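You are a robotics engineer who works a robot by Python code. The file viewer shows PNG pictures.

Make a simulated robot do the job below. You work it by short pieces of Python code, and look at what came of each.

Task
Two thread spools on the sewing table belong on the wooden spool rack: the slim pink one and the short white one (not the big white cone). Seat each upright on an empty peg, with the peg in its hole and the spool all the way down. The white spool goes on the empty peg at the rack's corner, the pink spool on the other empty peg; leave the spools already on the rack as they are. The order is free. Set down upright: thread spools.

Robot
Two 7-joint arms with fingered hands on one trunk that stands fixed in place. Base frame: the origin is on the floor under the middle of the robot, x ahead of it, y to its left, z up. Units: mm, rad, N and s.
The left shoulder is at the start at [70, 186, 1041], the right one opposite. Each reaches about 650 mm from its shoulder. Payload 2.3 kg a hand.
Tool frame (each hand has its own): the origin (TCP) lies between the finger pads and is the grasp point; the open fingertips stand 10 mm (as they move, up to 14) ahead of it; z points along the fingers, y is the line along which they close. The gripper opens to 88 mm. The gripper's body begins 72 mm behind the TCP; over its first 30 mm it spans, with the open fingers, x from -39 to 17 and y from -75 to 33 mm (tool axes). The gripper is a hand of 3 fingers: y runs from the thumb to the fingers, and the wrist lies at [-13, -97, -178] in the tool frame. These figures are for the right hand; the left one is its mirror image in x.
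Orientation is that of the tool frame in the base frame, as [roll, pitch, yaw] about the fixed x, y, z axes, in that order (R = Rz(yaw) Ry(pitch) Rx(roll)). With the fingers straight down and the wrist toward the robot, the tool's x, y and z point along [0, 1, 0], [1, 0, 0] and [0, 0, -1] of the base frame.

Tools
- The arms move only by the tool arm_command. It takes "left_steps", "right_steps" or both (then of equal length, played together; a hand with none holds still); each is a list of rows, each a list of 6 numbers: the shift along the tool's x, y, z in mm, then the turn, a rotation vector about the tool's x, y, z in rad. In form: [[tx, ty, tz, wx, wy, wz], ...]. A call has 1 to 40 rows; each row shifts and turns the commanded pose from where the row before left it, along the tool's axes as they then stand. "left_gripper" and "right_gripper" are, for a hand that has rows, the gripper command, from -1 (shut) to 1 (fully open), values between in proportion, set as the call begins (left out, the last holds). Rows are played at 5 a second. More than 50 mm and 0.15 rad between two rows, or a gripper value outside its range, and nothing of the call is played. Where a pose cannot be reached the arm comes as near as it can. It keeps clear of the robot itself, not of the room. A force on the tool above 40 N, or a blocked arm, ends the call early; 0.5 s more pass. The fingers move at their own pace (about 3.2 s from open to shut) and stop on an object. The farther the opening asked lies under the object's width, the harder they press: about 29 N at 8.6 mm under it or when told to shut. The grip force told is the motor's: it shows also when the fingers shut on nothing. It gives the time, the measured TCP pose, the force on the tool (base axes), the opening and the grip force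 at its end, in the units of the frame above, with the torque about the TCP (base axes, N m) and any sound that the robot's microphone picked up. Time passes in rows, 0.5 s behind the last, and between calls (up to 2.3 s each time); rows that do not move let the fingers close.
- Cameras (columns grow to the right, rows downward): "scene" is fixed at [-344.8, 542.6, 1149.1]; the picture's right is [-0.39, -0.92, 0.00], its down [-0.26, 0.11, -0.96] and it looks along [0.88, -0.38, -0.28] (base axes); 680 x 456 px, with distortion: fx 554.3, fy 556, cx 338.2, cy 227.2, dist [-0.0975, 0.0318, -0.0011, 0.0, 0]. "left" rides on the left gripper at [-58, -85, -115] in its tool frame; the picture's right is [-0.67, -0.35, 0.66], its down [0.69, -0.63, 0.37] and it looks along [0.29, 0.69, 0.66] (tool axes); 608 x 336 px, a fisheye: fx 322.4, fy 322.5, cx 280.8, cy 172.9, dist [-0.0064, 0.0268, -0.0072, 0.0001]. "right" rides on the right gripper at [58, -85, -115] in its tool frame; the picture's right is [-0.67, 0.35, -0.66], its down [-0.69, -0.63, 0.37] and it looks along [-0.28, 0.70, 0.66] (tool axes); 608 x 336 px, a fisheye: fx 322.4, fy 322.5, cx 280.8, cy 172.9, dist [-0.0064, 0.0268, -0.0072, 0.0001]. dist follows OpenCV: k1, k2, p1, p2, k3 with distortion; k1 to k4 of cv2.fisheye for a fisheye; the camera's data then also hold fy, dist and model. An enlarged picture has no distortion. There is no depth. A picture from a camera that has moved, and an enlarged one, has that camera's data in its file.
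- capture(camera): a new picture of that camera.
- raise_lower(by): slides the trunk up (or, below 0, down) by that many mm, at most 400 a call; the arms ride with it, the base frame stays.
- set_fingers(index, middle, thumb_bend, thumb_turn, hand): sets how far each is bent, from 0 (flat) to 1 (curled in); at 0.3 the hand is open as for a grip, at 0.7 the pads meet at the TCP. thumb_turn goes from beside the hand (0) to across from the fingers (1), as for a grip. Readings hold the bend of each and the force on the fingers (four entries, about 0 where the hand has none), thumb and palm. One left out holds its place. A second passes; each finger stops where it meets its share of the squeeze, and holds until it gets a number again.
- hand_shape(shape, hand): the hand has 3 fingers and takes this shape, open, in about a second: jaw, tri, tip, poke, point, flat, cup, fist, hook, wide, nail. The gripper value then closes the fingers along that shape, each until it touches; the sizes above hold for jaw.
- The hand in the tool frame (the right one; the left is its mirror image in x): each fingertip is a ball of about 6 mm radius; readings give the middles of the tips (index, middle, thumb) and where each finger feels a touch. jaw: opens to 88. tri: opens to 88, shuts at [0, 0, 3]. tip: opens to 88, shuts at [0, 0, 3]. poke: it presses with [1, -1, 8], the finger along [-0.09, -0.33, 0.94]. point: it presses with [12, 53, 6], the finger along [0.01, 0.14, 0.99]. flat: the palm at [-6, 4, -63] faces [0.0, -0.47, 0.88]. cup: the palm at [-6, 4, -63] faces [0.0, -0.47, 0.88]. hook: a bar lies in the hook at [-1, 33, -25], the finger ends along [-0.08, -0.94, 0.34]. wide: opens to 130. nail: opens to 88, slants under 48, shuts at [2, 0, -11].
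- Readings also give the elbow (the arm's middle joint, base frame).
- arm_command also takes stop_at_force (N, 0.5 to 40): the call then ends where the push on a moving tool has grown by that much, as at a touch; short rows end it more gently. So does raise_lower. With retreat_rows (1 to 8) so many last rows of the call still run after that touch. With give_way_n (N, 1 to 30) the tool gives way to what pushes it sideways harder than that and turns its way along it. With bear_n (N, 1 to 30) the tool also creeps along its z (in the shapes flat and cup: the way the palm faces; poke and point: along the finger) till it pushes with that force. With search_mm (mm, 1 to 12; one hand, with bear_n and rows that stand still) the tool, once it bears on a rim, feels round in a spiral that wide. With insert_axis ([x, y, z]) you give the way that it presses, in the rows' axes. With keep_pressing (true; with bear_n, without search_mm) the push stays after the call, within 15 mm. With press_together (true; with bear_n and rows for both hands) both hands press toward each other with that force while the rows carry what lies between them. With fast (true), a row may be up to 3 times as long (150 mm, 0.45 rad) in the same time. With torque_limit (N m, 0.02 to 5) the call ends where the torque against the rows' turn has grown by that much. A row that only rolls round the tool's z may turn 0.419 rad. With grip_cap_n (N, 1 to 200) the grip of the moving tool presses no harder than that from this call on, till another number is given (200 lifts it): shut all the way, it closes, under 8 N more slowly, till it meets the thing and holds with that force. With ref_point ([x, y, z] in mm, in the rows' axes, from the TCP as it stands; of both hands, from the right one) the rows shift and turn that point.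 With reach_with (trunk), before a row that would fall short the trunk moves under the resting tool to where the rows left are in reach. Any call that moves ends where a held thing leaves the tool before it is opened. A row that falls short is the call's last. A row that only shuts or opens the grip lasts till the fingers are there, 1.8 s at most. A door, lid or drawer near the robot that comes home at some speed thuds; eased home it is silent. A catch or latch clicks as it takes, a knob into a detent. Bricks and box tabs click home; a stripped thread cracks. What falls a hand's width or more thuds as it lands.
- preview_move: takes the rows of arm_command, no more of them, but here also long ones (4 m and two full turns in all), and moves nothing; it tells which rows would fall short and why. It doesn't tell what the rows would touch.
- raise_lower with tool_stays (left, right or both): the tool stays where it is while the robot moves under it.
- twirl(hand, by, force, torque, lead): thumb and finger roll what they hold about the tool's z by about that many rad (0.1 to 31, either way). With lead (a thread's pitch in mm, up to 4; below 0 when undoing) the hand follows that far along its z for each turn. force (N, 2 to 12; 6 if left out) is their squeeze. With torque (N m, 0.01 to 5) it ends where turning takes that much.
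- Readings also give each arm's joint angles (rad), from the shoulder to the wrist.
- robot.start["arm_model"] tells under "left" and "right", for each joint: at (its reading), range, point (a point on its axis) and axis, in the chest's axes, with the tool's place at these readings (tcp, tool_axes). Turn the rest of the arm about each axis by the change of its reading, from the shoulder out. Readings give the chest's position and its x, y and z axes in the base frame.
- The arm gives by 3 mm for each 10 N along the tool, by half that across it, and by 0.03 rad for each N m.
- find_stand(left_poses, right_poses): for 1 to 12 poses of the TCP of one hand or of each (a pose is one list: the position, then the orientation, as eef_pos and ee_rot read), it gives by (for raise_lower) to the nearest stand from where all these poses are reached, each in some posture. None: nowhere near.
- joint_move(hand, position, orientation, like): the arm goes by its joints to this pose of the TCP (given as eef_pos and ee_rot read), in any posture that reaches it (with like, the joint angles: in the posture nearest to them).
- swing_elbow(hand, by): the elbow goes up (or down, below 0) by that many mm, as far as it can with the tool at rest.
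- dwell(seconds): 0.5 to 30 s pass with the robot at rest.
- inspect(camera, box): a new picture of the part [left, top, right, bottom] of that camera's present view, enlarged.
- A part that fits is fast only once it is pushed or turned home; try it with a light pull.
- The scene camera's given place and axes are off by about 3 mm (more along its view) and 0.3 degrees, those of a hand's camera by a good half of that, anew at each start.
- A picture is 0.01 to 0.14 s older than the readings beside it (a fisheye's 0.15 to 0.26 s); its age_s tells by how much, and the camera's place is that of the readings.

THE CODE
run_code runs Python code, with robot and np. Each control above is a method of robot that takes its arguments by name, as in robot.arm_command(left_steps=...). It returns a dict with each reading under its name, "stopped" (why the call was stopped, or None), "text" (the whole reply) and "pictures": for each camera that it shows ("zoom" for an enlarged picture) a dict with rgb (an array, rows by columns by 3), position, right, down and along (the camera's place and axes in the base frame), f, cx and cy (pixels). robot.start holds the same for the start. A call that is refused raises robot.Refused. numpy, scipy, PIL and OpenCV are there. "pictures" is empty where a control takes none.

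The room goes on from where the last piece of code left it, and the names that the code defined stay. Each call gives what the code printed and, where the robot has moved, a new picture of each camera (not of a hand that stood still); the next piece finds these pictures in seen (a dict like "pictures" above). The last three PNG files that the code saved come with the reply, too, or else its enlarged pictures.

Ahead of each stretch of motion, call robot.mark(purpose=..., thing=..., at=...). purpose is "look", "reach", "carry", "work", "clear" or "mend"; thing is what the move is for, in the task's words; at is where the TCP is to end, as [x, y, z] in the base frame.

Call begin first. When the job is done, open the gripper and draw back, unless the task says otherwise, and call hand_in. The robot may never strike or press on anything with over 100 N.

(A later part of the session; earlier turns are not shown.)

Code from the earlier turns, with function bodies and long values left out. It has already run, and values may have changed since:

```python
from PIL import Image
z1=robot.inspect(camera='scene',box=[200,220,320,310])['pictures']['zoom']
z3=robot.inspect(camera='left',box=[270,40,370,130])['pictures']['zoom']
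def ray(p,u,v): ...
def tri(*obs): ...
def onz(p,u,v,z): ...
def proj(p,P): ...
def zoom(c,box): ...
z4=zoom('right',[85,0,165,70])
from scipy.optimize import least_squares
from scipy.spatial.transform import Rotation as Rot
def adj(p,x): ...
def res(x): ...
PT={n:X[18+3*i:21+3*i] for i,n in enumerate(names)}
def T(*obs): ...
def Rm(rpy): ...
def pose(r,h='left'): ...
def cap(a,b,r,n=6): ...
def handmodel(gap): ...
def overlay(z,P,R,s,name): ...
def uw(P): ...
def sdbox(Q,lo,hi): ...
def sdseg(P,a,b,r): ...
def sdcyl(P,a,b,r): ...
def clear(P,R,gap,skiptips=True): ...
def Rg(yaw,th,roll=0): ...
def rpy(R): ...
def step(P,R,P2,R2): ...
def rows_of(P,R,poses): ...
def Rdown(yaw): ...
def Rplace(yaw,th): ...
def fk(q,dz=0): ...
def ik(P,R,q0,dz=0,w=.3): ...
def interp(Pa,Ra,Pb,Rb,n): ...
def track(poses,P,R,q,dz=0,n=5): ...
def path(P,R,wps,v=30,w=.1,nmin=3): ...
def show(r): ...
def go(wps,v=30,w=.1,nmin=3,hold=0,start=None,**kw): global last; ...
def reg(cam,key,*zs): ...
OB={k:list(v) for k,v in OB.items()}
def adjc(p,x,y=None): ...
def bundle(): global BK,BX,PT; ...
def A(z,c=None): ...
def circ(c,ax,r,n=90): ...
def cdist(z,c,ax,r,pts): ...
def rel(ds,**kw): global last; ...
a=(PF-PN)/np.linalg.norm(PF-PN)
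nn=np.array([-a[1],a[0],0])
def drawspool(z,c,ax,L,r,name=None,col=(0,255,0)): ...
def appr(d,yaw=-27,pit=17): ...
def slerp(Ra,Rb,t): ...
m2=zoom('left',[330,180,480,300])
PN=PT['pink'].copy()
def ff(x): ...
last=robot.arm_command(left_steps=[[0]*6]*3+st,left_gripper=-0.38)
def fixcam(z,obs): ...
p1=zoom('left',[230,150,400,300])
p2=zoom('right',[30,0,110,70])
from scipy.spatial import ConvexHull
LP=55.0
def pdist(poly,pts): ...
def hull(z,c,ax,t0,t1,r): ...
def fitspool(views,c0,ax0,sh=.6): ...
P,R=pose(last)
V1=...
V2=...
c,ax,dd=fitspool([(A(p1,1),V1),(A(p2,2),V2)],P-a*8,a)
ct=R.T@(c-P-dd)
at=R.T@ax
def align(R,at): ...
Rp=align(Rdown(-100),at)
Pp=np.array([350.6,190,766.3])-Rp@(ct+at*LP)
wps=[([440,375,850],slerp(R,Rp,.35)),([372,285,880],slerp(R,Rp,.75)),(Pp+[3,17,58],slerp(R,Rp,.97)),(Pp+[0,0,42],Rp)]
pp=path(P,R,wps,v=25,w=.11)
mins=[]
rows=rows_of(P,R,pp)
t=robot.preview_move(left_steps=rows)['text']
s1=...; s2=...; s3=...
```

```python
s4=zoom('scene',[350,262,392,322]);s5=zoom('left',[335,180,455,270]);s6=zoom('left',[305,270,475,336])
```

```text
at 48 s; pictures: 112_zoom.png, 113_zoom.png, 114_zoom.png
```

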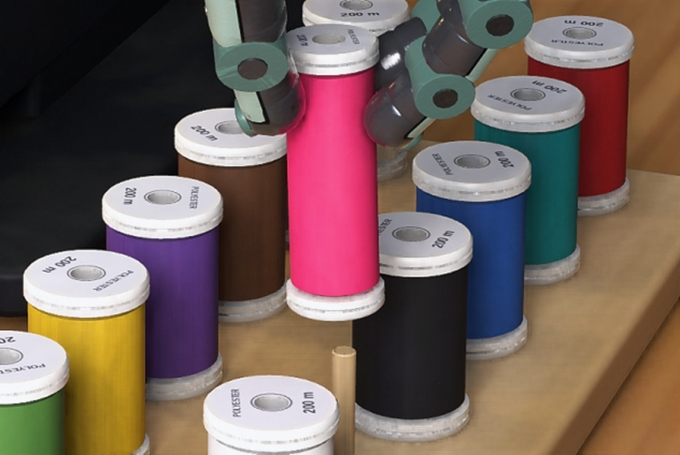

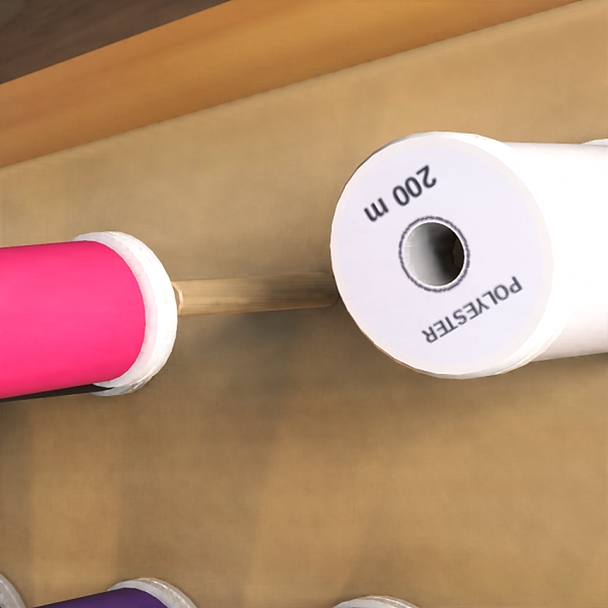

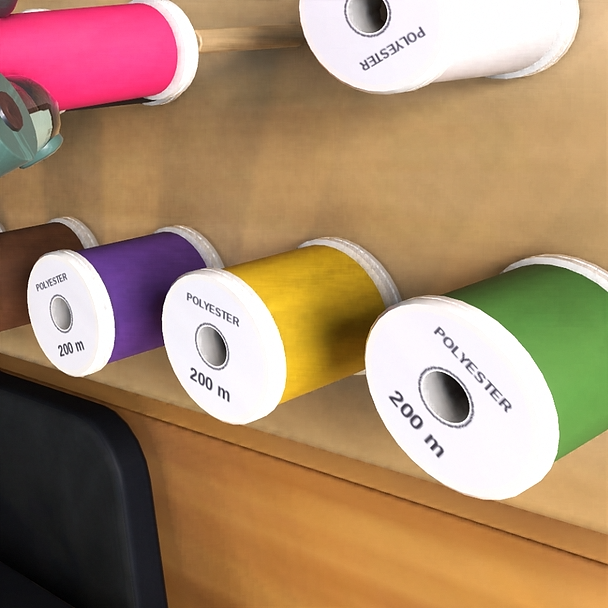

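```python
reg(0,None,s1,s4);reg(1,'L12',s2,s5,s6);reg(2,'R12',s3)
OB['white3']=[(s1,296,320.5),(s4,271,402.5),(s5,433.5,254),(s2,571,266),(s3,27.5,275)]
OB['green']+=[(s6,446,397),(s1,107,288)];OB['yellow']+=[(s6,212,346),(s4,86,273)];OB['purple']+=[(s6,61,314),(s4,162,197)]
OB['black']+=[(s4,411,234)];OB['peg2']+=[(s4,343.5,351),(s1,347,284.5)]
import io,contextlib
with contextlib.redirect_stdout(io.StringIO()):bundle()
for n in ('white3','green','yellow','purple','peg2'):print(n,PT[n].round(1),[(proj(A(z),PT[n])[0]-[u,v]).round(1).tolist() for z,u,v in OB[n][-5:]])
print(PT['peg2b'],PT['peg1'],proj(A(s5),[PT['peg2'],PT['peg2']-[0,0,20]]))
def edge(z,p0,p1):
    from scipy.ndimage import map_coordinates
    im=z['rgb'].astype(float);t=np.linspace(0,1,200);p=np.array(p0)*(1-t[:,None])+np.array(p1)*t[:,None]
    v=np.stack([map_coordinates(im[...,k],[p[:,1],p[:,0]],order=1) for k in range(3)],1)
    c0=v[:25].mean(0);c1=v[-25:].mean(0);s=(v-c0)@(c1-c0)/((c1-c0)@(c1-c0));return tuple(p[np.argmax(s>.5)].round(1))
side4=[edge(s4,(295,y),(282,y)) for y in(175,200,225,245)]+[edge(s4,(371,y),(384,y)) for y in(160,190,205)]
far4=[edge(s4,(335,314),(335,327)),edge(s4,(379,296),(391,296)),edge(s4,(365,310),(368,323)),edge(s4,(305,310),(302,323))]
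side2=[edge(s2,(x,y+7),(x,y-7)) for x,y in((240,262),(270,259),(300,257))]+[edge(s2,(x,y-6),(x,y+3)) for x,y in((300,363),(315,360))]
far5=[edge(s5,(102,238),(102,224)),edge(s5,(145,255),(154,244)),edge(s5,(168,335),(181,339)),edge(s5,(150,368),(161,378))]
near2=[edge(s2,(95,275),(95,262)),edge(s2,(70,293),(59,286))]
print(side4,far4,side2,far5,near2)
views=[(A(s4),dict(hole=(329,39),side=side4,far=far4+[(286,297)],near=[(379,47)])),(A(s2),dict(hand=1,side=side2,near=near2)),(A(s5),dict(hand=1,far=far5))]
P,R=pose(last)
c,ax,dd=fitspool(views,P+R@ct,R@at,sh=.05)
print('top',c,'ax',ax,'bottom',c+ax*LP,'peg',PT['peg2'],'tool',R.T@(c-P),R.T@ax)
drawspool(A(s4),c,ax,LP,10,'a.png');drawspool(A(s2),c,ax,LP,10,'b.png');
```

```text
white3 [320.1 221.6 806.8] [[-0.0, 0.1], [-0.6, 0.1], [-0.3, -0.0], [0.2, -0.4], [0.0, -0.1]]
green [359.8 260.8 807. ] [[-0.5, -0.8], [0.2, 0.4], [0.1, -0.4], [0.4, 0.2], [0.3, 0.3]]
yellow [390.9 229.7 807. ] [[-0.4, 0.3], [-0.3, 0.5], [0.0, -0.4], [-0.4, 0.2], [0.1, 0.4]]
purple [422.  198.7 807. ] [[-0.3, -0.0], [0.0, -0.2], [-0.2, -0.3], [-0.3, -0.2], [0.2, 0.2]]
peg2 [351.4 190.3 798.8] [[0.5, -0.2], [0.3, 0.1], [-0.0, -0.4], [-0.1, 0.3], [0.3, 0.0]]
[351.40538133 190.25674772 765.07288011] [320.39682569 221.29622794 798.65584005] [[168.50927813 297.7901988 ]
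 [265.40993809 291.84501849]]
[(np.float64(287.0), np.float64(175.0)), (np.float64(287.7), np.float64(200.0)), (np.float64(288.5), np.float64(225.0)), (np.float64(289.1), np.float64(245.0)), (np.float64(375.6), np.float64(160.0)), (np.float64(376.4), np.float64(190.0)), (np.float64(376.9), np.float64(205.0))] [(np.float64(335.0), np.float64(320.4)), (np.float64(383.9), np.float64(296.0)), (np.float64(366.2), np.float64(315.3)), (np.float64(303.6), np.float64(315.9))] [(np.float64(240.0), np.float64(262.5)), (np.float64(270.0), np.float64(259.7)), (np.float64(300.0), np.float64(257.3)), (np.float64(300.0), np.float64(362.0)), (np.float64(315.0), np.float64(359.3))] [(np.float64(102.0), np.float64(231.5)), (np.float64(149.9), np.float64(249.0)), (np.float64(175.1), np.float64(337.2)), (np.float64(155.6), np.float64(373.1))] [(np.float64(95.0), np.float64(269.1)), (np.float64(62.2), np.float64(288.0))]
res [-0.8  0.3  1.5 -0.8 -1.   1.3 -0.2  1.9 -2.   1.3  1.4 -0.2  0.4  0.5  0.6  0.6 -0.9 -0.9 -0.9 -0.7  0.7  0.7  0.9  0.6 -0.9 -1.1 -1.2 -0.5 -0.6 -1.9] r 8.87270237163589
top [352.23805543 194.15089241 865.63811963] ax [-0.03050569 -0.02970065 -0.99909323] bottom [350.5602427  192.51735651 810.68799219] peg [351.35702607 190.29751857 798.80743174] tool [10.33447649 -2.38159104 -5.29321472] [-0.4065639   0.07061894  0.910889  ]
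at 48 s; pictures: a.png, b.png
```

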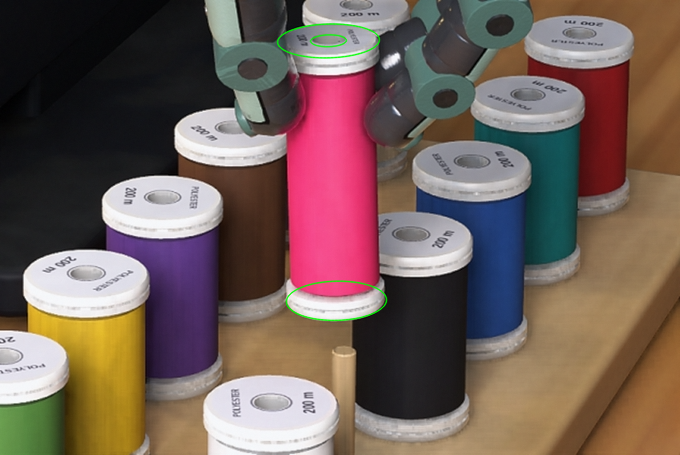

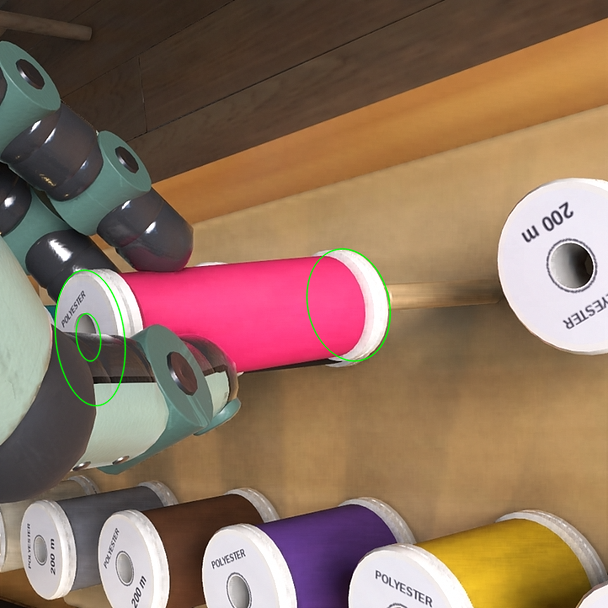

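```python
def fit2(views,c0,ax0,L0=55,sL=2,r0=9.7,sr=.5,rt0=8.7):
    e1=np.cross(ax0,[.3,.9,.1]);e1/=np.linalg.norm(e1);e2=np.cross(ax0,e1)
    def un(x):
        ax=ax0+e1*x[3]/50+e2*x[4]/50;return c0+x[:3],ax/np.linalg.norm(ax)
    def f(x):
        c,ax=un(x);r=[[x[5]/.4,x[6]/sL,x[7]/sr]];L=L0+x[6];rf=r0+x[7]
        for z,o in views:
            if 'hole' in o:r.append((proj(z,c)[0]-o['hole'])*o.get('hw',1))
            if 'near' in o:r.append(pdist(hull(z,c,ax,.4,3.6,rf),o['near']))
            if 'far' in o:r.append(pdist(hull(z,c,ax,L-3.6,L-.4,rf),o['far']))
            if 'side' in o:r.append(pdist(hull(z,c,ax,0,L,rt0+x[5]),o['side']))
        return np.concatenate(r)
    s=least_squares(f,np.zeros(8));c,ax=un(s.x);L=L0+s.x[6]
    C=np.linalg.inv(s.jac.T@s.jac)*.25;sm=np.random.multivariate_normal(s.x,C,300)
    print('res',s.fun.round(1));print('L',L,'rf',r0+s.x[7],'rt',rt0+s.x[5],'top',c.round(2),'ax',ax.round(4),'bot',(c+ax*L).round(2),'sd',np.std([un(x)[0]+un(x)[1]*(L0+x[6]) for x in sm],0).round(2))
    return c,ax,L,r0+s.x[7]
_,_,LP,RF=fit2([(A(m2),dict(hole=(116.5,322),near=[(79,305),(118,263),(133,377)],far=[(298,216),(352,272),(322,314),(330,229)])),(A(z3),dict(hole=(274,484),near=[(238,480),(308,474),(271,508)],far=[(206,360),(238,331),(270,347)])),(A(z1),dict(hole=(233,355),near=[(206,354),(260.5,352),(233,378.5)],far=[(216,302),(243,276),(270,300)])),(A(z4),dict(hole=(193,337)))],PN,a)
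c,ax,LP,RF=fit2(views,c,ax,LP,.5,RF,.2)
print(PT['peg2'])
```

```text
res [-0.   0.1  0.2  0.4 -0.1 -0.4 -0.3 -0.9  0.5  0.   0.6  0.2  0.1 -0.9 -0.2  0.3  1.   0.3 -0.3  0.2 -0.4 -0.2 -0.7  0.  -0.9  0.9 -0.5  0.5 -0.8  0.1]
L 55.226603817804964 rf 9.780673168039854 rt 8.7 top [594.49 340.91 760.64] ax [ 0.9531 -0.3027  0.001 ] bot [647.13 324.2  760.69] sd [0.35 0.07 0.23]
res [ 0.3  1.  -0.3 -0.8 -0.3  1.   1.2 -0.6  0.9  1.1  1.2  0.6  0.8  0.8  0.8 -0.9 -0.9 -0.8 -0.7  0.7  0.1  0.5  0.5 -0.5 -0.8  0.7 -0.8 -1.2 -1. ]
L 55.75157326753545 rf 9.721003276187915 rt 8.83665173669111 top [351.58 194.43 866.22] ax [-0.022  -0.0325 -0.9992] bot [350.36 192.62 810.51] sd [0.08 0.07 0.07]
[351.35702607 190.29751857 798.80743174]
at 48 s; pictures: none, as the robot has not moved
```

```python
P,R=pose(last);b=c+ax*LP
Rn=align(R,R.T@ax);bt_=R.T@(b-P);at=R.T@ax
Pn=np.array([351.36,190.3,802.3])-Rn@bt_
r=go([(Pn,Rn)],v=4,hold=2);r13=last
t4=zoom('scene',[350,262,392,322]);t2=zoom('left',[250,150,430,300]);t5=zoom('left',[335,180,455,270]);t6=zoom('left',[305,270,475,336])
Image.fromarray(t4['rgb']).save('a.png');Image.fromarray(t5['rgb']).save('b.png');Image.fromarray(t6['rgb']).save('c.png')
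```

```text
stopped None
time_s: 49.5
left_eef_pos: [346.2, 189.5, 848.4]
left_ee_rot: [-3.058, -0.409, -0.197]
left_force: [-0.2, 0.8, 0.0]
left_mean force: [-0.33, 0.14, 0.13]
left_wrist_torque: [0.0, 0.0, 0.0]
left_finger_gap: 9.7
left_grip_force: 7.0
left_shape: jaw
left_bend: [0.66, 0.64, 0.65, 1.0]
left_finger forces: [4.3, 3.2, 0.0, 0.1, 7.4, 0.0]
left_fingertips: [[-5.0, 10.5, 3.6], [9.9, 11.2, 3.5], [-0.2, -13.6, 2.9]]
left_touch: [[-4.1, 6.1, 4.9], [7.3, 8.6, 2.8], [1.6, -9.4, 3.0]]
left_joint angles: [2.475, 0.0, -0.461, 2.173, -1.812, 1.002, -0.264]
left_elbow: [228.0, 195.1, 1209.0]
left joints allow a turn about the tool's z of: [0.349, -0.873]
trunk travel left (down, up): [-598.0, 242.0]
chest position: [4.4, 2.9, 1041.1]
at 50 s; pictures: scene, left, a.png, b.png, c.png
```

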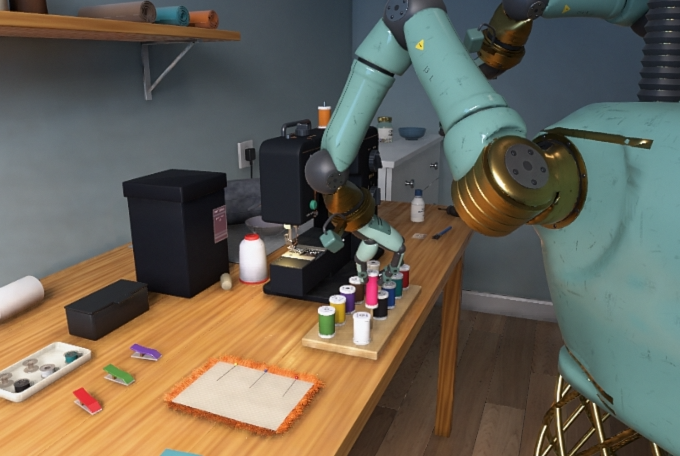

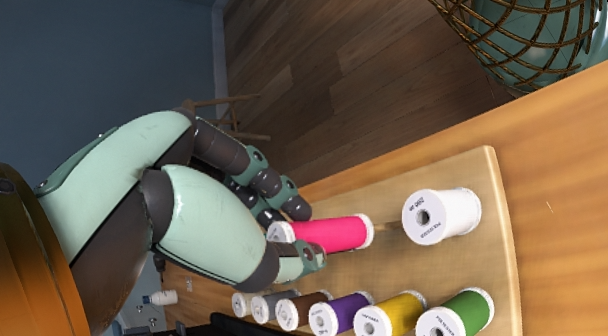

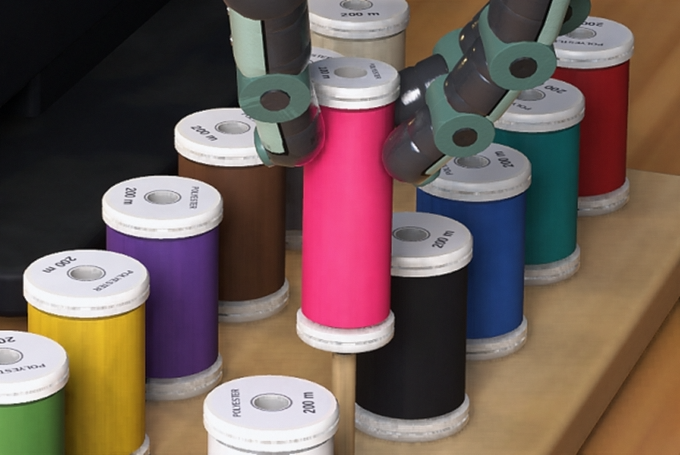

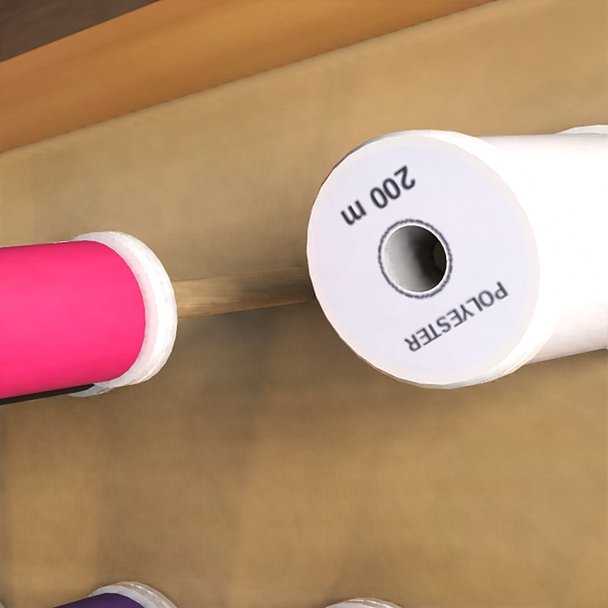

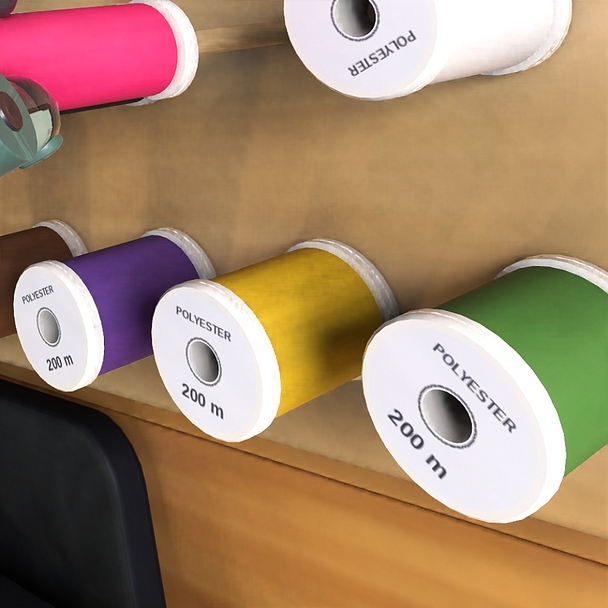

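```python
obs=[(t5,PT['white3'],(415,259)),(t6,PT['green'],(447.5,415.5)),(t6,PT['yellow'],(203.5,361.5)),(t6,PT['purple'],(48.5,327))]
s=least_squares(lambda x:np.r_[x[:3]/1,x[3:]/.003,np.concatenate([proj(adj(A(z,1),x),p)[0]-uv for z,p,uv in obs])/.5],np.zeros(6),x_scale='jac');print(s.x,s.fun.round(1))
F=lambda z:adj(A(z,1),s.x)
side4=[edge(t4,(309,y),(296,y)) for y in(185,215,265,295)]+[edge(t4,(385,y),(398,y)) for y in(195,205,290,300)]
far4=[edge(t4,(370,342),(373,355)),edge(t4,(388,329),(400,329)),edge(t4,(318,343),(315,356)),edge(t4,(301,329),(290,329))]
side2=[edge(t2,(x,y+7),(x,y-7)) for x,y in((240,262),(270,259),(300,257))]+[edge(t2,(x,y-6),(x,y+3)) for x,y in((300,363),(315,360))]
far5=[edge(t5,(102,238),(102,224)),edge(t5,(145,255),(154,244)),edge(t5,(168,335),(181,339)),edge(t5,(150,368),(161,378))]
near2=[edge(t2,(95,275),(95,262)),edge(t2,(70,293),(59,286))]
c,ax,LP,RF=fit2([(A(t4,0),dict(hole=(350,72),side=side4,far=far4,near=[(400,80)])),(F(t2),dict(side=side2,near=near2)),(F(t5),dict(far=far5))],np.array([351.4,190.3,858]),np.array([0,0,-1.]),LP,.4,RF,.2)
```

```text
[-0.17209869  0.36145152 -0.92732806 -0.00174412  0.00205674  0.00058584] [-0.2  0.4 -0.9 -0.6  0.7  0.2 -0.4  0.4  0.7  0.1  0.2 -0.7 -0.4  0. ]
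res [ 0.4  0.   0.2  0.1  0.3  0.6  0.1  0.2 -0.1 -0.3  0.3  0.3 -0.2 -0.2 -0.  -0.2 -0.3 -0.2 -0.  -0.3  0.1  0.4 -0.1  0.   0.   0.  -0.3  0.1  0.1]
L 55.770388918872186 rf 9.762686018683592 rt 8.854269054535587 top [352.79 188.92 857.93] ax [-0.0172  0.0168 -0.9997] bot [351.84 189.86 802.18] sd [0.1  0.08 0.08]
at 50 s; pictures: none, as the robot has not moved
```

```python
r=rel([[-.4,.35,-1.2],[0,0,-1.2],[0,0,-1.2],[0,0,-1.2],[0,0,-1.5],[0,0,-2],[0,0,-3]]+[[-.06,.06,-4.2]]*5+[[0,0,-2],[0,0,-1.5],[0,0,-1],[0,0,-1],[0,0,-1]],stop_at_force=2.5)
u1=zoom('scene',[335,272,405,347]);u2=zoom('left',[250,150,450,300])
```

```text
stopped stopped in row 5 (left hand): the force on the tool changed by as much as was asked; the commanded pose now lies on the row's line, as far along as the tool got
time_s: 51.1
left_eef_pos: [345.7, 188.3, 845.5]
left_ee_rot: [-3.058, -0.409, -0.197]
left_force: [0.3, -0.3, 0.6]
left_wrist_torque: [-0.02, 0.03, 0.04]
left_finger_gap: 9.4
left_grip_force: 8.7
left_shape: jaw
left_bend: [0.66, 0.64, 0.65, 1.0]
left_finger forces: [5.5, 3.5, 0.1, 0.1, 8.6, 0.0]
left_fingertips: [[-5.0, 10.5, 3.6], [9.1, 11.0, 2.9], [-1.0, -13.3, 3.4]]
left_touch: [[-2.4, 6.4, 3.5], [8.3, 8.2, 3.1], [1.2, -8.6, 2.3]]
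left_joint angles: [2.461, 0.005, -0.452, 2.175, -1.796, 0.993, -0.281]
left_elbow: [226.2, 198.3, 1205.8]
left joints allow a turn about the tool's z of: [0.349, -0.873]
trunk travel left (down, up): [-599.0, 241.0]
chest position: [4.2, 2.8, 1041.0]
stopped in row 5 (left hand): the force on the tool changed by as much as was asked; the commanded pose now lies on the row's line, as far along as the tool got
at 51 s; pictures: scene, left, 122_zoom.png, 123_zoom.png
```

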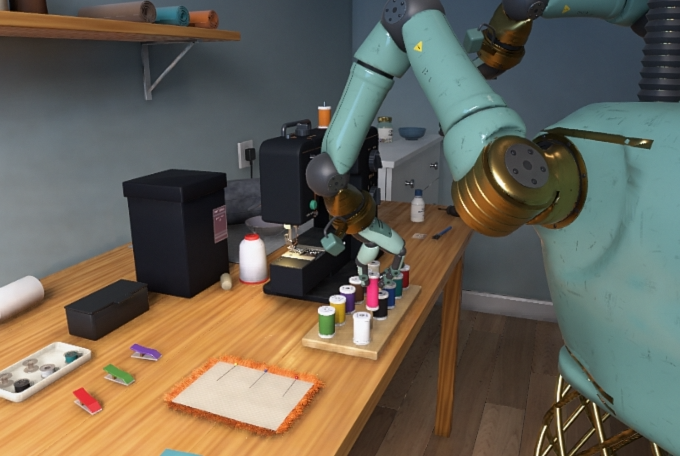

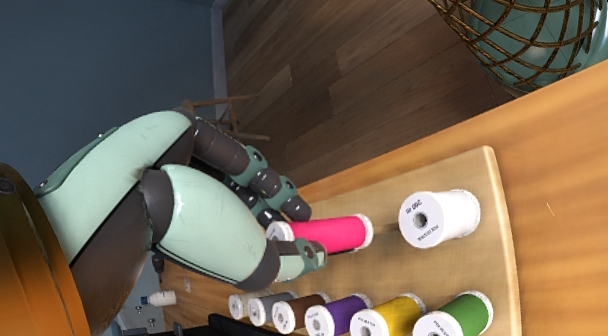

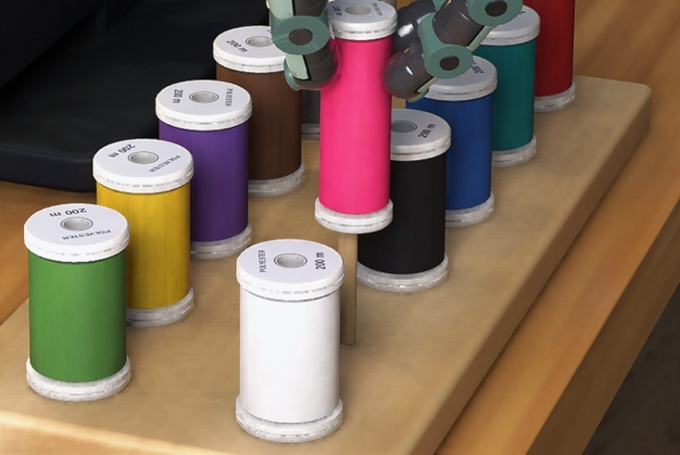

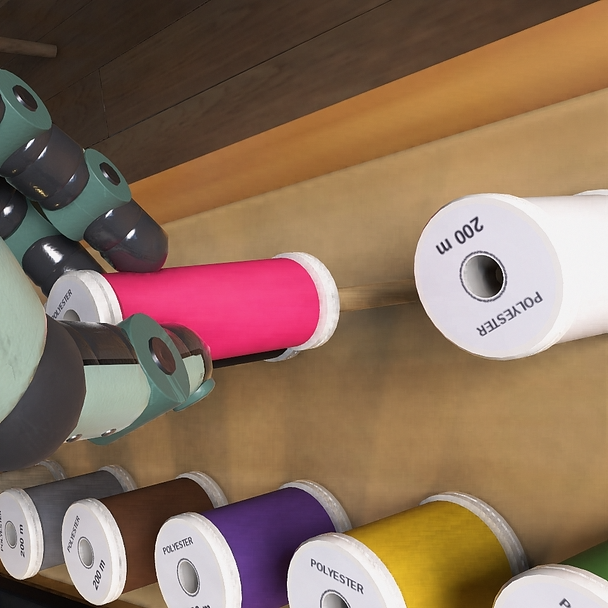

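```python
t4=zoom('scene',[350,262,392,322]);t2=zoom('left',[250,150,430,300]);t5=zoom('left',[335,180,455,270]);t6=zoom('left',[305,270,475,336])
Image.fromarray(t4['rgb']).save('a.png');Image.fromarray(t5['rgb']).save('b.png');Image.fromarray(t6['rgb']).save('c.png')
```

```text
at 51 s; pictures: a.png, b.png, c.png
```

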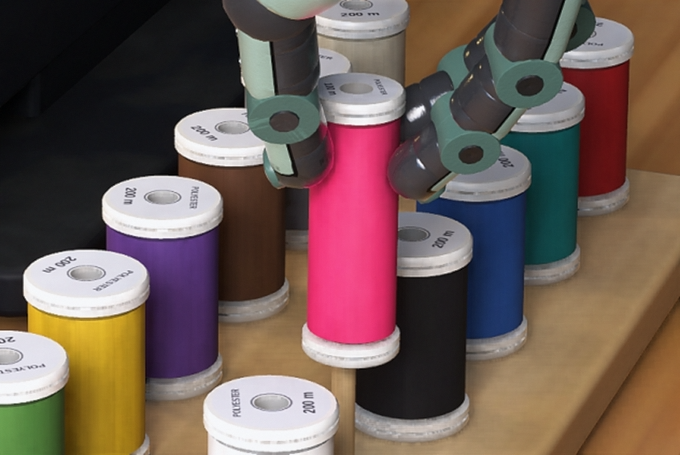

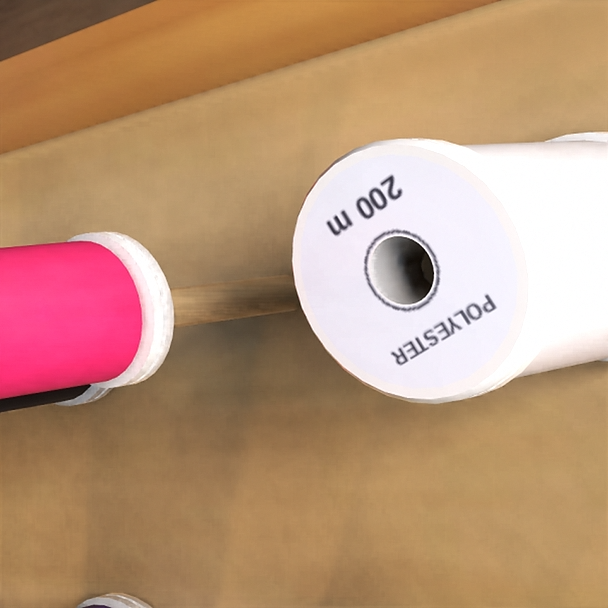

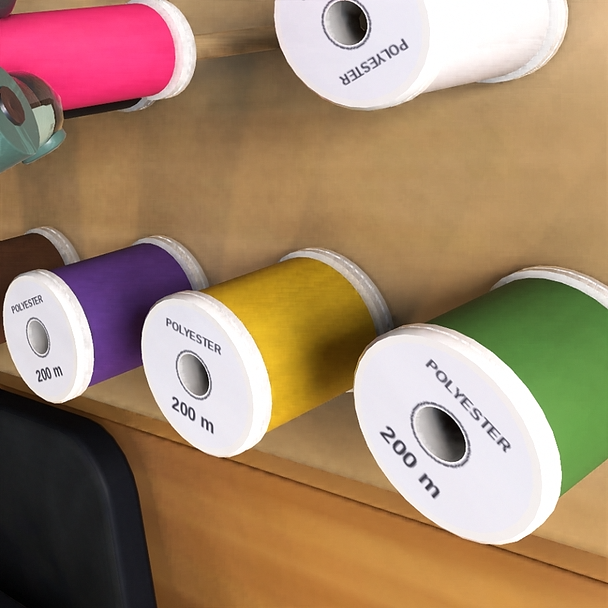

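```python
obs=[(t5,PT['white3'],(402,270.5)),(t6,PT['green'],(440.5,434)),(t6,PT['yellow'],(193.5,375)),(t6,PT['purple'],(38,337))]
s=least_squares(lambda x:np.r_[x[:3]/1,x[3:]/.003,np.concatenate([proj(adj(A(z,1),x),p)[0]-uv for z,p,uv in obs])/.5],np.zeros(6),x_scale='jac');print(s.x,s.fun.round(1))
side4=[edge(t4,(315,y),(302,y)) for y in(205,225,275,305)]+[edge(t4,(391,y),(404,y)) for y in(205,290,300,315)]
far4=[edge(t4,(376,357),(379,370)),edge(t4,(393,344),(405,344)),edge(t4,(323,358),(320,371)),edge(t4,(307,344),(296,344))]
side2=[edge(t2,(x,y+7),(x,y-7)) for x,y in((240,263),(270,260),(300,258))]+[edge(t2,(x,y-6),(x,y+4)) for x,y in((290,365),(310,361))]
far5=[edge(t5,(100,238),(100,224)),edge(t5,(142,255),(151,244)),edge(t5,(165,335),(178,339)),edge(t5,(147,368),(158,378))]
near2=[edge(t2,(92,276),(92,263)),edge(t2,(67,294),(56,287))]
c,ax,LP,RF=fit2([(A(t4,0),dict(hole=(356.5,87.5),side=side4,far=far4,near=[(406,96)])),(F(t2),dict(side=side2,near=near2)),(F(t5),dict(far=far5))],np.array([351.4,190.3,855]),np.array([0,0,-1.]),LP,.4,RF,.2)
```

```text
[ 0.12512898 -0.25921799 -0.94460578 -0.00183491  0.00236999  0.00162922] [ 0.1 -0.3 -0.9 -0.6  0.8  0.5 -0.4  0.3  0.5  0.2  0.2 -1.2 -0.2  0.5]
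res [ 0.4 -0.  -0.  -0.3  0.2  0.6  0.5 -0.2  0.4  0.2  0.6  0.4 -0.2 -0.1 -0.2 -0.5 -0.4 -0.2 -0.2 -0.3  0.1  0.4  0.2 -0.  -0.1  0.5 -0.5 -0.2 -0.3]
L 55.75205823627322 rf 9.754390952580126 rt 8.859470306685958 top [352.78 187.52 854.48] ax [-0.0173  0.0179 -0.9997] bot [351.81 188.52 798.75] sd [0.1  0.08 0.09]
at 51 s; pictures: none, as the robot has not moved
```

```python
r=rel([[-.1,.4,1.0],[-.4,1.4,0],[0,0,-.5],[0,0,0]])
t4=zoom('scene',[350,262,392,322]);t2=zoom('left',[250,150,430,300]);t5=zoom('left',[335,180,455,270]);t6=zoom('left',[305,270,475,336])
Image.fromarray(t4['rgb']).save('a.png');Image.fromarray(t5['rgb']).save('b.png');Image.fromarray(t6['rgb']).save('c.png')
```

```text
stopped None
time_s: 52.0
left_eef_pos: [343.9, 190.6, 845.4]
left_ee_rot: [-3.058, -0.409, -0.197]
left_force: [-0.3, -1.3, -0.9]
left_wrist_torque: [0.01, -0.02, 0.0]
left_finger_gap: 9.4
left_grip_force: 7.1
left_shape: jaw
left_bend: [0.66, 0.65, 0.65, 1.0]
left_finger forces: [4.3, 3.2, 0.0, 0.1, 7.3, 0.1]
left_fingertips: [[-5.4, 9.5, 3.7], [8.9, 11.7, 2.8], [-0.6, -14.4, 3.0]]
left_touch: [[-4.5, 5.7, 5.3], [8.1, 8.0, 3.0], [1.6, -9.8, 2.9]]
left_joint angles: [2.461, 0.012, -0.461, 2.176, -1.803, 0.997, -0.286]
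left_elbow: [233.9, 199.6, 1204.4]
left joints allow a turn about the tool's z of: [0.349, -0.873]
trunk travel left (down, up): [-599.0, 241.0]
chest position: [4.3, 3.0, 1041.0]
at 52 s; pictures: scene, a.png, b.png, c.png
```

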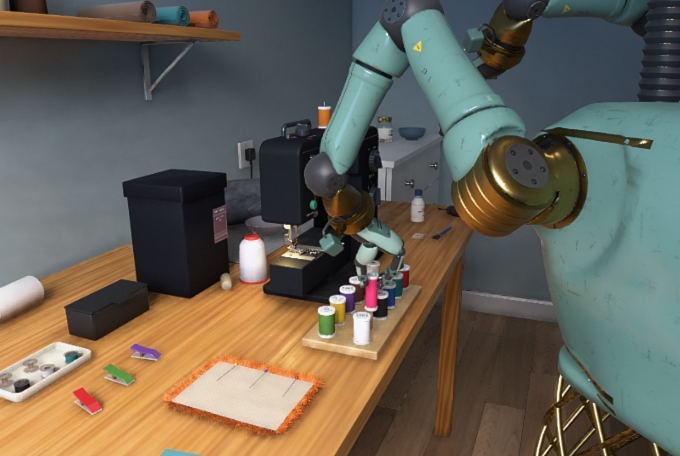

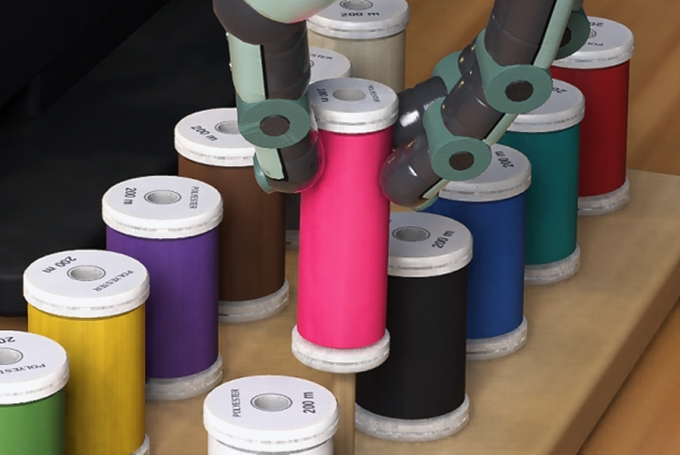

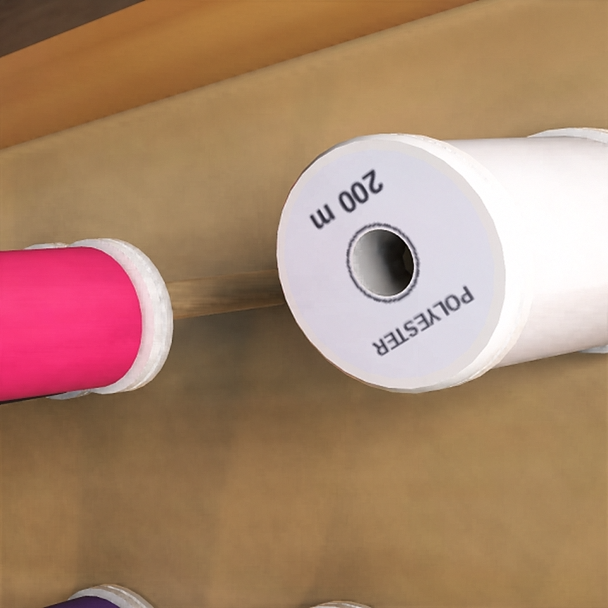

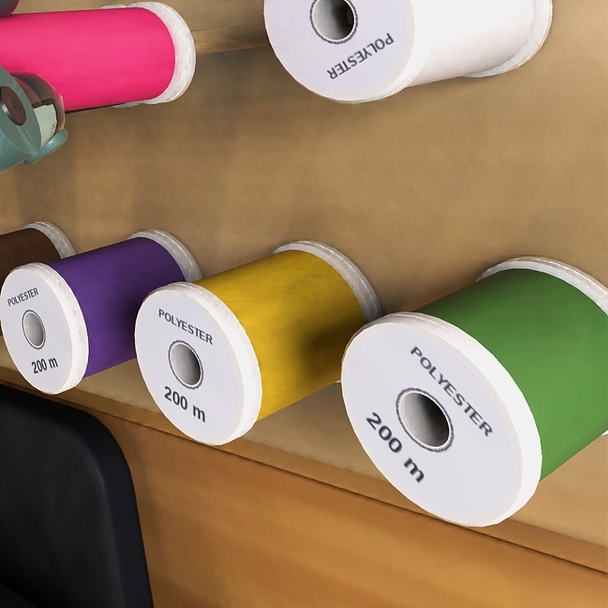

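```python
obs=[(t5,PT['white3'],(383,262.5)),(t6,PT['green'],(425,420)),(t6,PT['yellow'],(185.5,364)),(t6,PT['purple'],(34,329))]
s=least_squares(lambda x:np.r_[x[:3]/1,x[3:]/.003,np.concatenate([proj(adj(A(z,1),x),p)[0]-uv for z,p,uv in obs])/.5],np.zeros(6),x_scale='jac');print(s.x,s.fun.round(1))
side4=[edge(t4,(306,y),(293,y)) for y in(205,225,275,305)]+[edge(t4,(381,y),(394,y)) for y in(290,300,315)]
far4=[edge(t4,(366,362),(369,375)),edge(t4,(383,349),(395,349)),edge(t4,(313,362),(310,375)),edge(t4,(297,347),(286,347))]
side2=[edge(t2,(x,y+7),(x,y-7)) for x,y in((240,267),(255,265))]+[edge(t2,(x,y-6),(x,y+5)) for x,y in((270,372),)]
far5=[edge(t5,(100,245),(100,231)),edge(t5,(142,261),(151,250)),edge(t5,(165,340),(178,344)),edge(t5,(147,373),(158,383))]
near2=[edge(t2,(92,278),(92,265)),edge(t2,(67,296),(56,289))]
c,ax,LP,RF=fit2([(A(t4,0),dict(hole=(349.5,94.5),side=side4,far=far4,near=[(399,104)])),(F(t2),dict(side=side2,near=near2)),(F(t5),dict(far=far5))],np.array([351.4,190.3,855]),np.array([0,0,-1.]),LP,.4,RF,.2)
```

```text
[ 0.90669052  0.50644056  0.33299139 -0.00308625 -0.00193827  0.00173174] [ 0.9  0.5  0.3 -1.  -0.6  0.6 -0.3  0.4  0.7 -0.3  0.3 -0.1 -0.8 -0.1]
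res [ 0.5  0.7  0.3 -0.2 -1.3  0.3  1.  -0.3  0.9  0.3  0.8  0.7  0.2  0.1 -0.8 -0.6 -0.5 -0.7  1.5  0.3  0.3 -0.4  0.6 -0.4 -0.6 -0.6]
L 56.02350711432447 rf 9.811960707713334 rt 8.887531208998672 top [351.2  189.85 854.22] ax [ 0.0286  0.008  -0.9996] bot [352.8  190.29 798.23] sd [0.1  0.08 0.09]
at 52 s; pictures: none, as the robot has not moved
```

```python
r=rel([[-.2,-.1,-1.0],[0,0,-1.2],[0,0,-1.5],[0,0,-2],[0,0,-3]]+[[0,0,-4]]*5+[[0,0,-2],[0,0,-1.5],[0,0,-1],[0,0,-1],[0,0,-1],[0,0,-1]],stop_at_force=2.5)
u1=zoom('scene',[335,272,405,347]);u2=zoom('left',[250,150,450,300])
```

```text
stopped stopped in row 16 (left hand): the force on the tool changed by as much as was asked; the commanded pose now lies on the row's line, as far along as the tool got
time_s: 55.9
left_eef_pos: [344.3, 191.3, 811.6]
left_ee_rot: [-3.058, -0.409, -0.197]
left_force: [-0.6, -0.7, 2.1]
left_wrist_torque: [-0.01, 0.03, 0.05]
left_finger_gap: 9.4
left_grip_force: 8.1
left_shape: jaw
left_bend: [0.67, 0.64, 0.65, 1.0]
left_finger forces: [5.2, 3.3, 0.0, 0.0, 7.6, 0.0]
left_fingertips: [[-5.3, 8.4, 3.7], [8.9, 11.7, 2.8], [0.2, -12.7, 3.1]]
left_touch: [[-2.8, 7.2, 4.8], [7.7, 9.1, 2.8], [1.2, -9.0, 3.0]]
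left_joint angles: [2.332, 0.075, -0.415, 2.145, -1.712, 0.942, -0.414]
left_elbow: [248.6, 212.4, 1182.7]
left joints allow a turn about the tool's z of: [0.349, -1.047]
trunk travel left (down, up): [-599.0, 241.0]
chest position: [4.3, 2.8, 1041.0]
stopped in row 16 (left hand): the force on the tool changed by as much as was asked; the commanded pose now lies on the row's line, as far along as the tool got
at 56 s; pictures: scene, left, 136_zoom.png, 137_zoom.png
```

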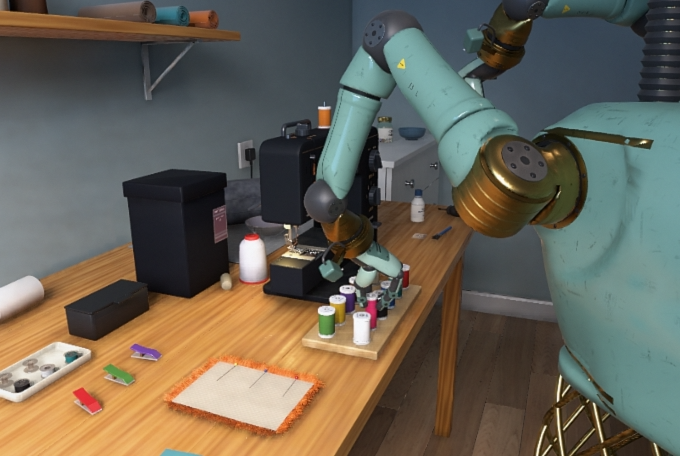

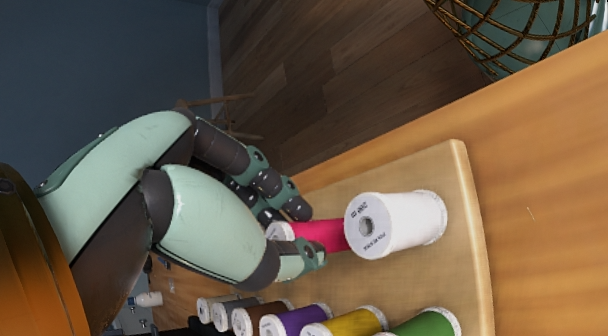

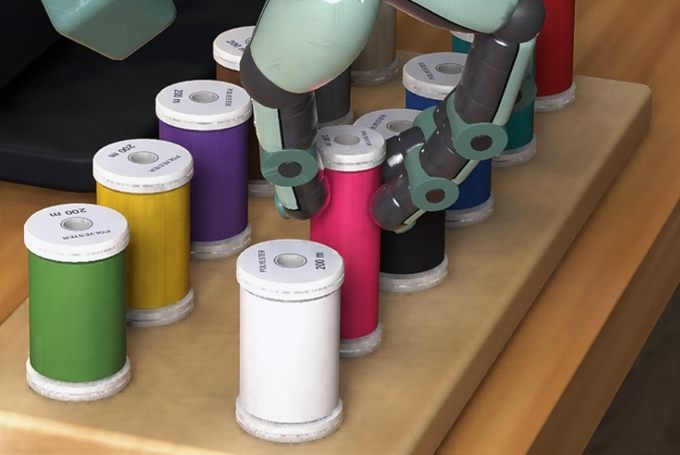

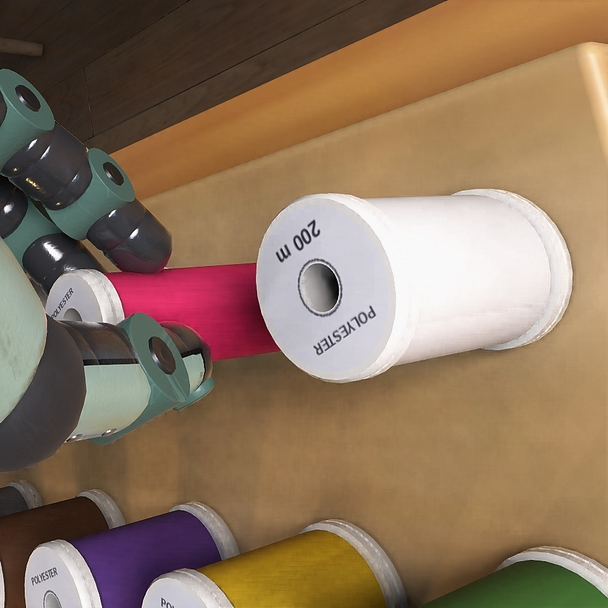

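```python
P,R=pose(last)
print(clear(P,R,30,False)[:3])
Pe=np.array([325,260,930.])
robot.mark(purpose='clear',thing='slim pink spool',at=Pe.tolist())
r=rel([[0,0,0]]*5+[[0,0,5],[0,0,10],[0,0,15]],left_gripper=-0.3)
if r['stopped'] is None and r['left_finger_gap']>26:
    P,R=pose(last);wps=[(P+[-3,12,40],R),(Pe,R)]
    t=robot.preview_move(left_steps=rows_of(P,R,path(P,R,wps,v=25)))['text'];print(t)
    if t.startswith('every'):r=go(wps,v=25,hold=2,left_gripper=1)
f1=zoom('scene',[290,250,430,365]);f2=zoom('right',[0,110,130,230]);f3=zoom('scene',[200,220,320,310])
```

```text
[('f0', (10, (0, -23, -5))), ('f2', (13, (9, 21, 3))), ('b1', (25, (0, -21, 2)))]
stopped None
time_s: 59.0
left_eef_pos: [345.0, 190.5, 839.9]
left_ee_rot: [-3.058, -0.409, -0.197]
left_force: [0.7, 0.4, 1.5]
left_wrist_torque: [-0.01, 0.01, 0.02]
left_finger_gap: 27.8
left_grip_force: 0.1
left_shape: jaw
left_bend: [0.56, 0.56, 0.57, 1.0]
left_finger forces: [0.1, 0.0, 0.1, 0.0, 0.0, 0.0]
left_fingertips: [[-4.2, 21.0, 4.3], [9.9, 21.0, 4.1], [0.0, -22.4, 3.1]]
left_joint angles: [2.44, 0.019, -0.456, 2.168, -1.791, 0.99, -0.302]
left_elbow: [234.6, 200.4, 1200.3]
left joints allow a turn about the tool's z of: [0.349, -0.873]
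trunk travel left (down, up): [-599.0, 241.0]
chest position: [4.0, 2.7, 1041.0]
every row is in reach
left fingertips at the last pose, as now bent (base frame): [[317.0, 240.0, 923.0], [331.0, 238.0, 929.0], [328.0, 282.0, 929.0]]
stopped None
time_s: 60.8
left_eef_pos: [323.2, 258.5, 931.2]
left_ee_rot: [-3.058, -0.409, -0.197]
left_force: [0.2, -0.2, 0.2]
left_mean force: [-0.14, 0.19, 0.46]
left_wrist_torque: [0.0, -0.02, 0.03]
left_finger_gap: 86.3
left_grip_force: 0.1
left_shape: jaw
left_bend: [0.32, 0.31, 0.3, 0.97]
left_finger forces: [0.0, 0.0, 0.0, 0.1, 0.0, 0.1]
left_fingertips: [[-4.7, 45.6, 3.0], [9.7, 49.4, 3.1], [0.0, -49.5, 0.5]]
left_joint angles: [2.691, 0.033, -0.792, 2.037, -2.196, 1.311, -0.07]
left_elbow: [183.3, 209.0, 1238.6]
left joints allow a turn about the tool's z of: [1.222, -1.047]
trunk travel left (down, up): [-599.0, 241.0]
chest position: [3.9, 3.3, 1041.1]
at 61 s; pictures: scene, left, 142_zoom.png, 143_zoom.png, 144_zoom.png
```

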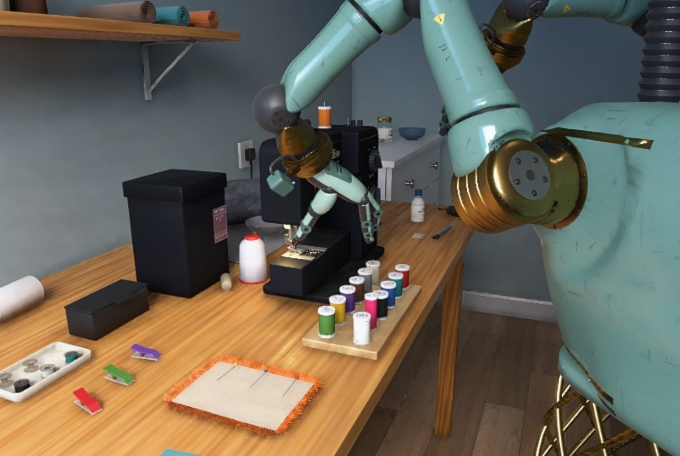

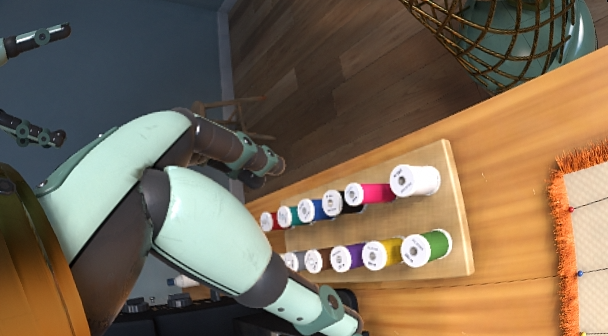

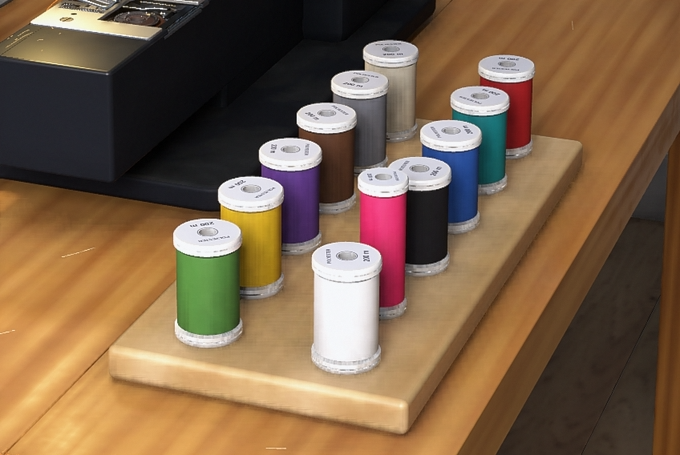

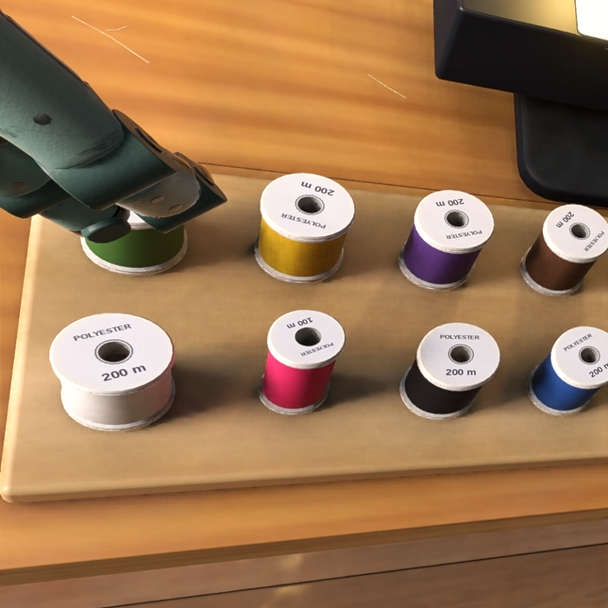

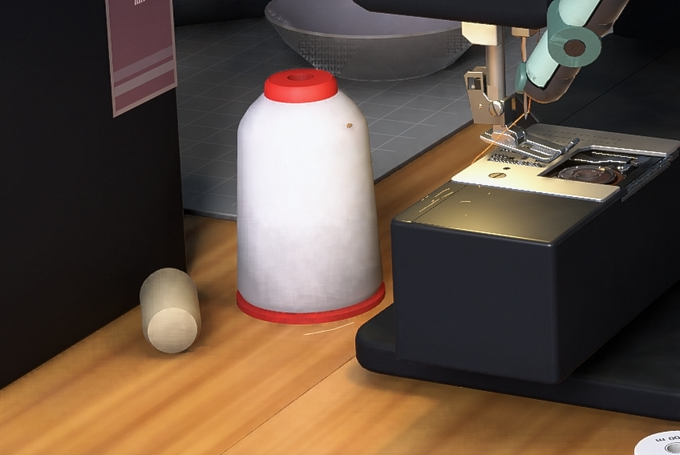

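```python
for n,o1,o2 in(('white',(347,255.5),(114,351.5)),('pink',(383.5,177),(308,337)),('black',(420,167),(461,353.5))):
    print(n,tri((A(f1,0),*o1),(A(f2,2),*o2)))
print(PT['peg1b'],PT['peg2b'],LP)
```

```text
white (array([319.9, 221.3, 806.8]), [0.1, 0.1])
pink (array([351.6, 190.7, 820.4]), [0.2, 0.2])
black (array([382.7, 158.6, 807.2]), [0.1, 0.1])
[320.12911639 221.40201543 765.39368663] [351.40538133 190.25674772 765.07288011] 56.02350711432447
at 61 s; pictures: none, as the robot has not moved
```

Request:
hand_in()

```text
Handed in.
```

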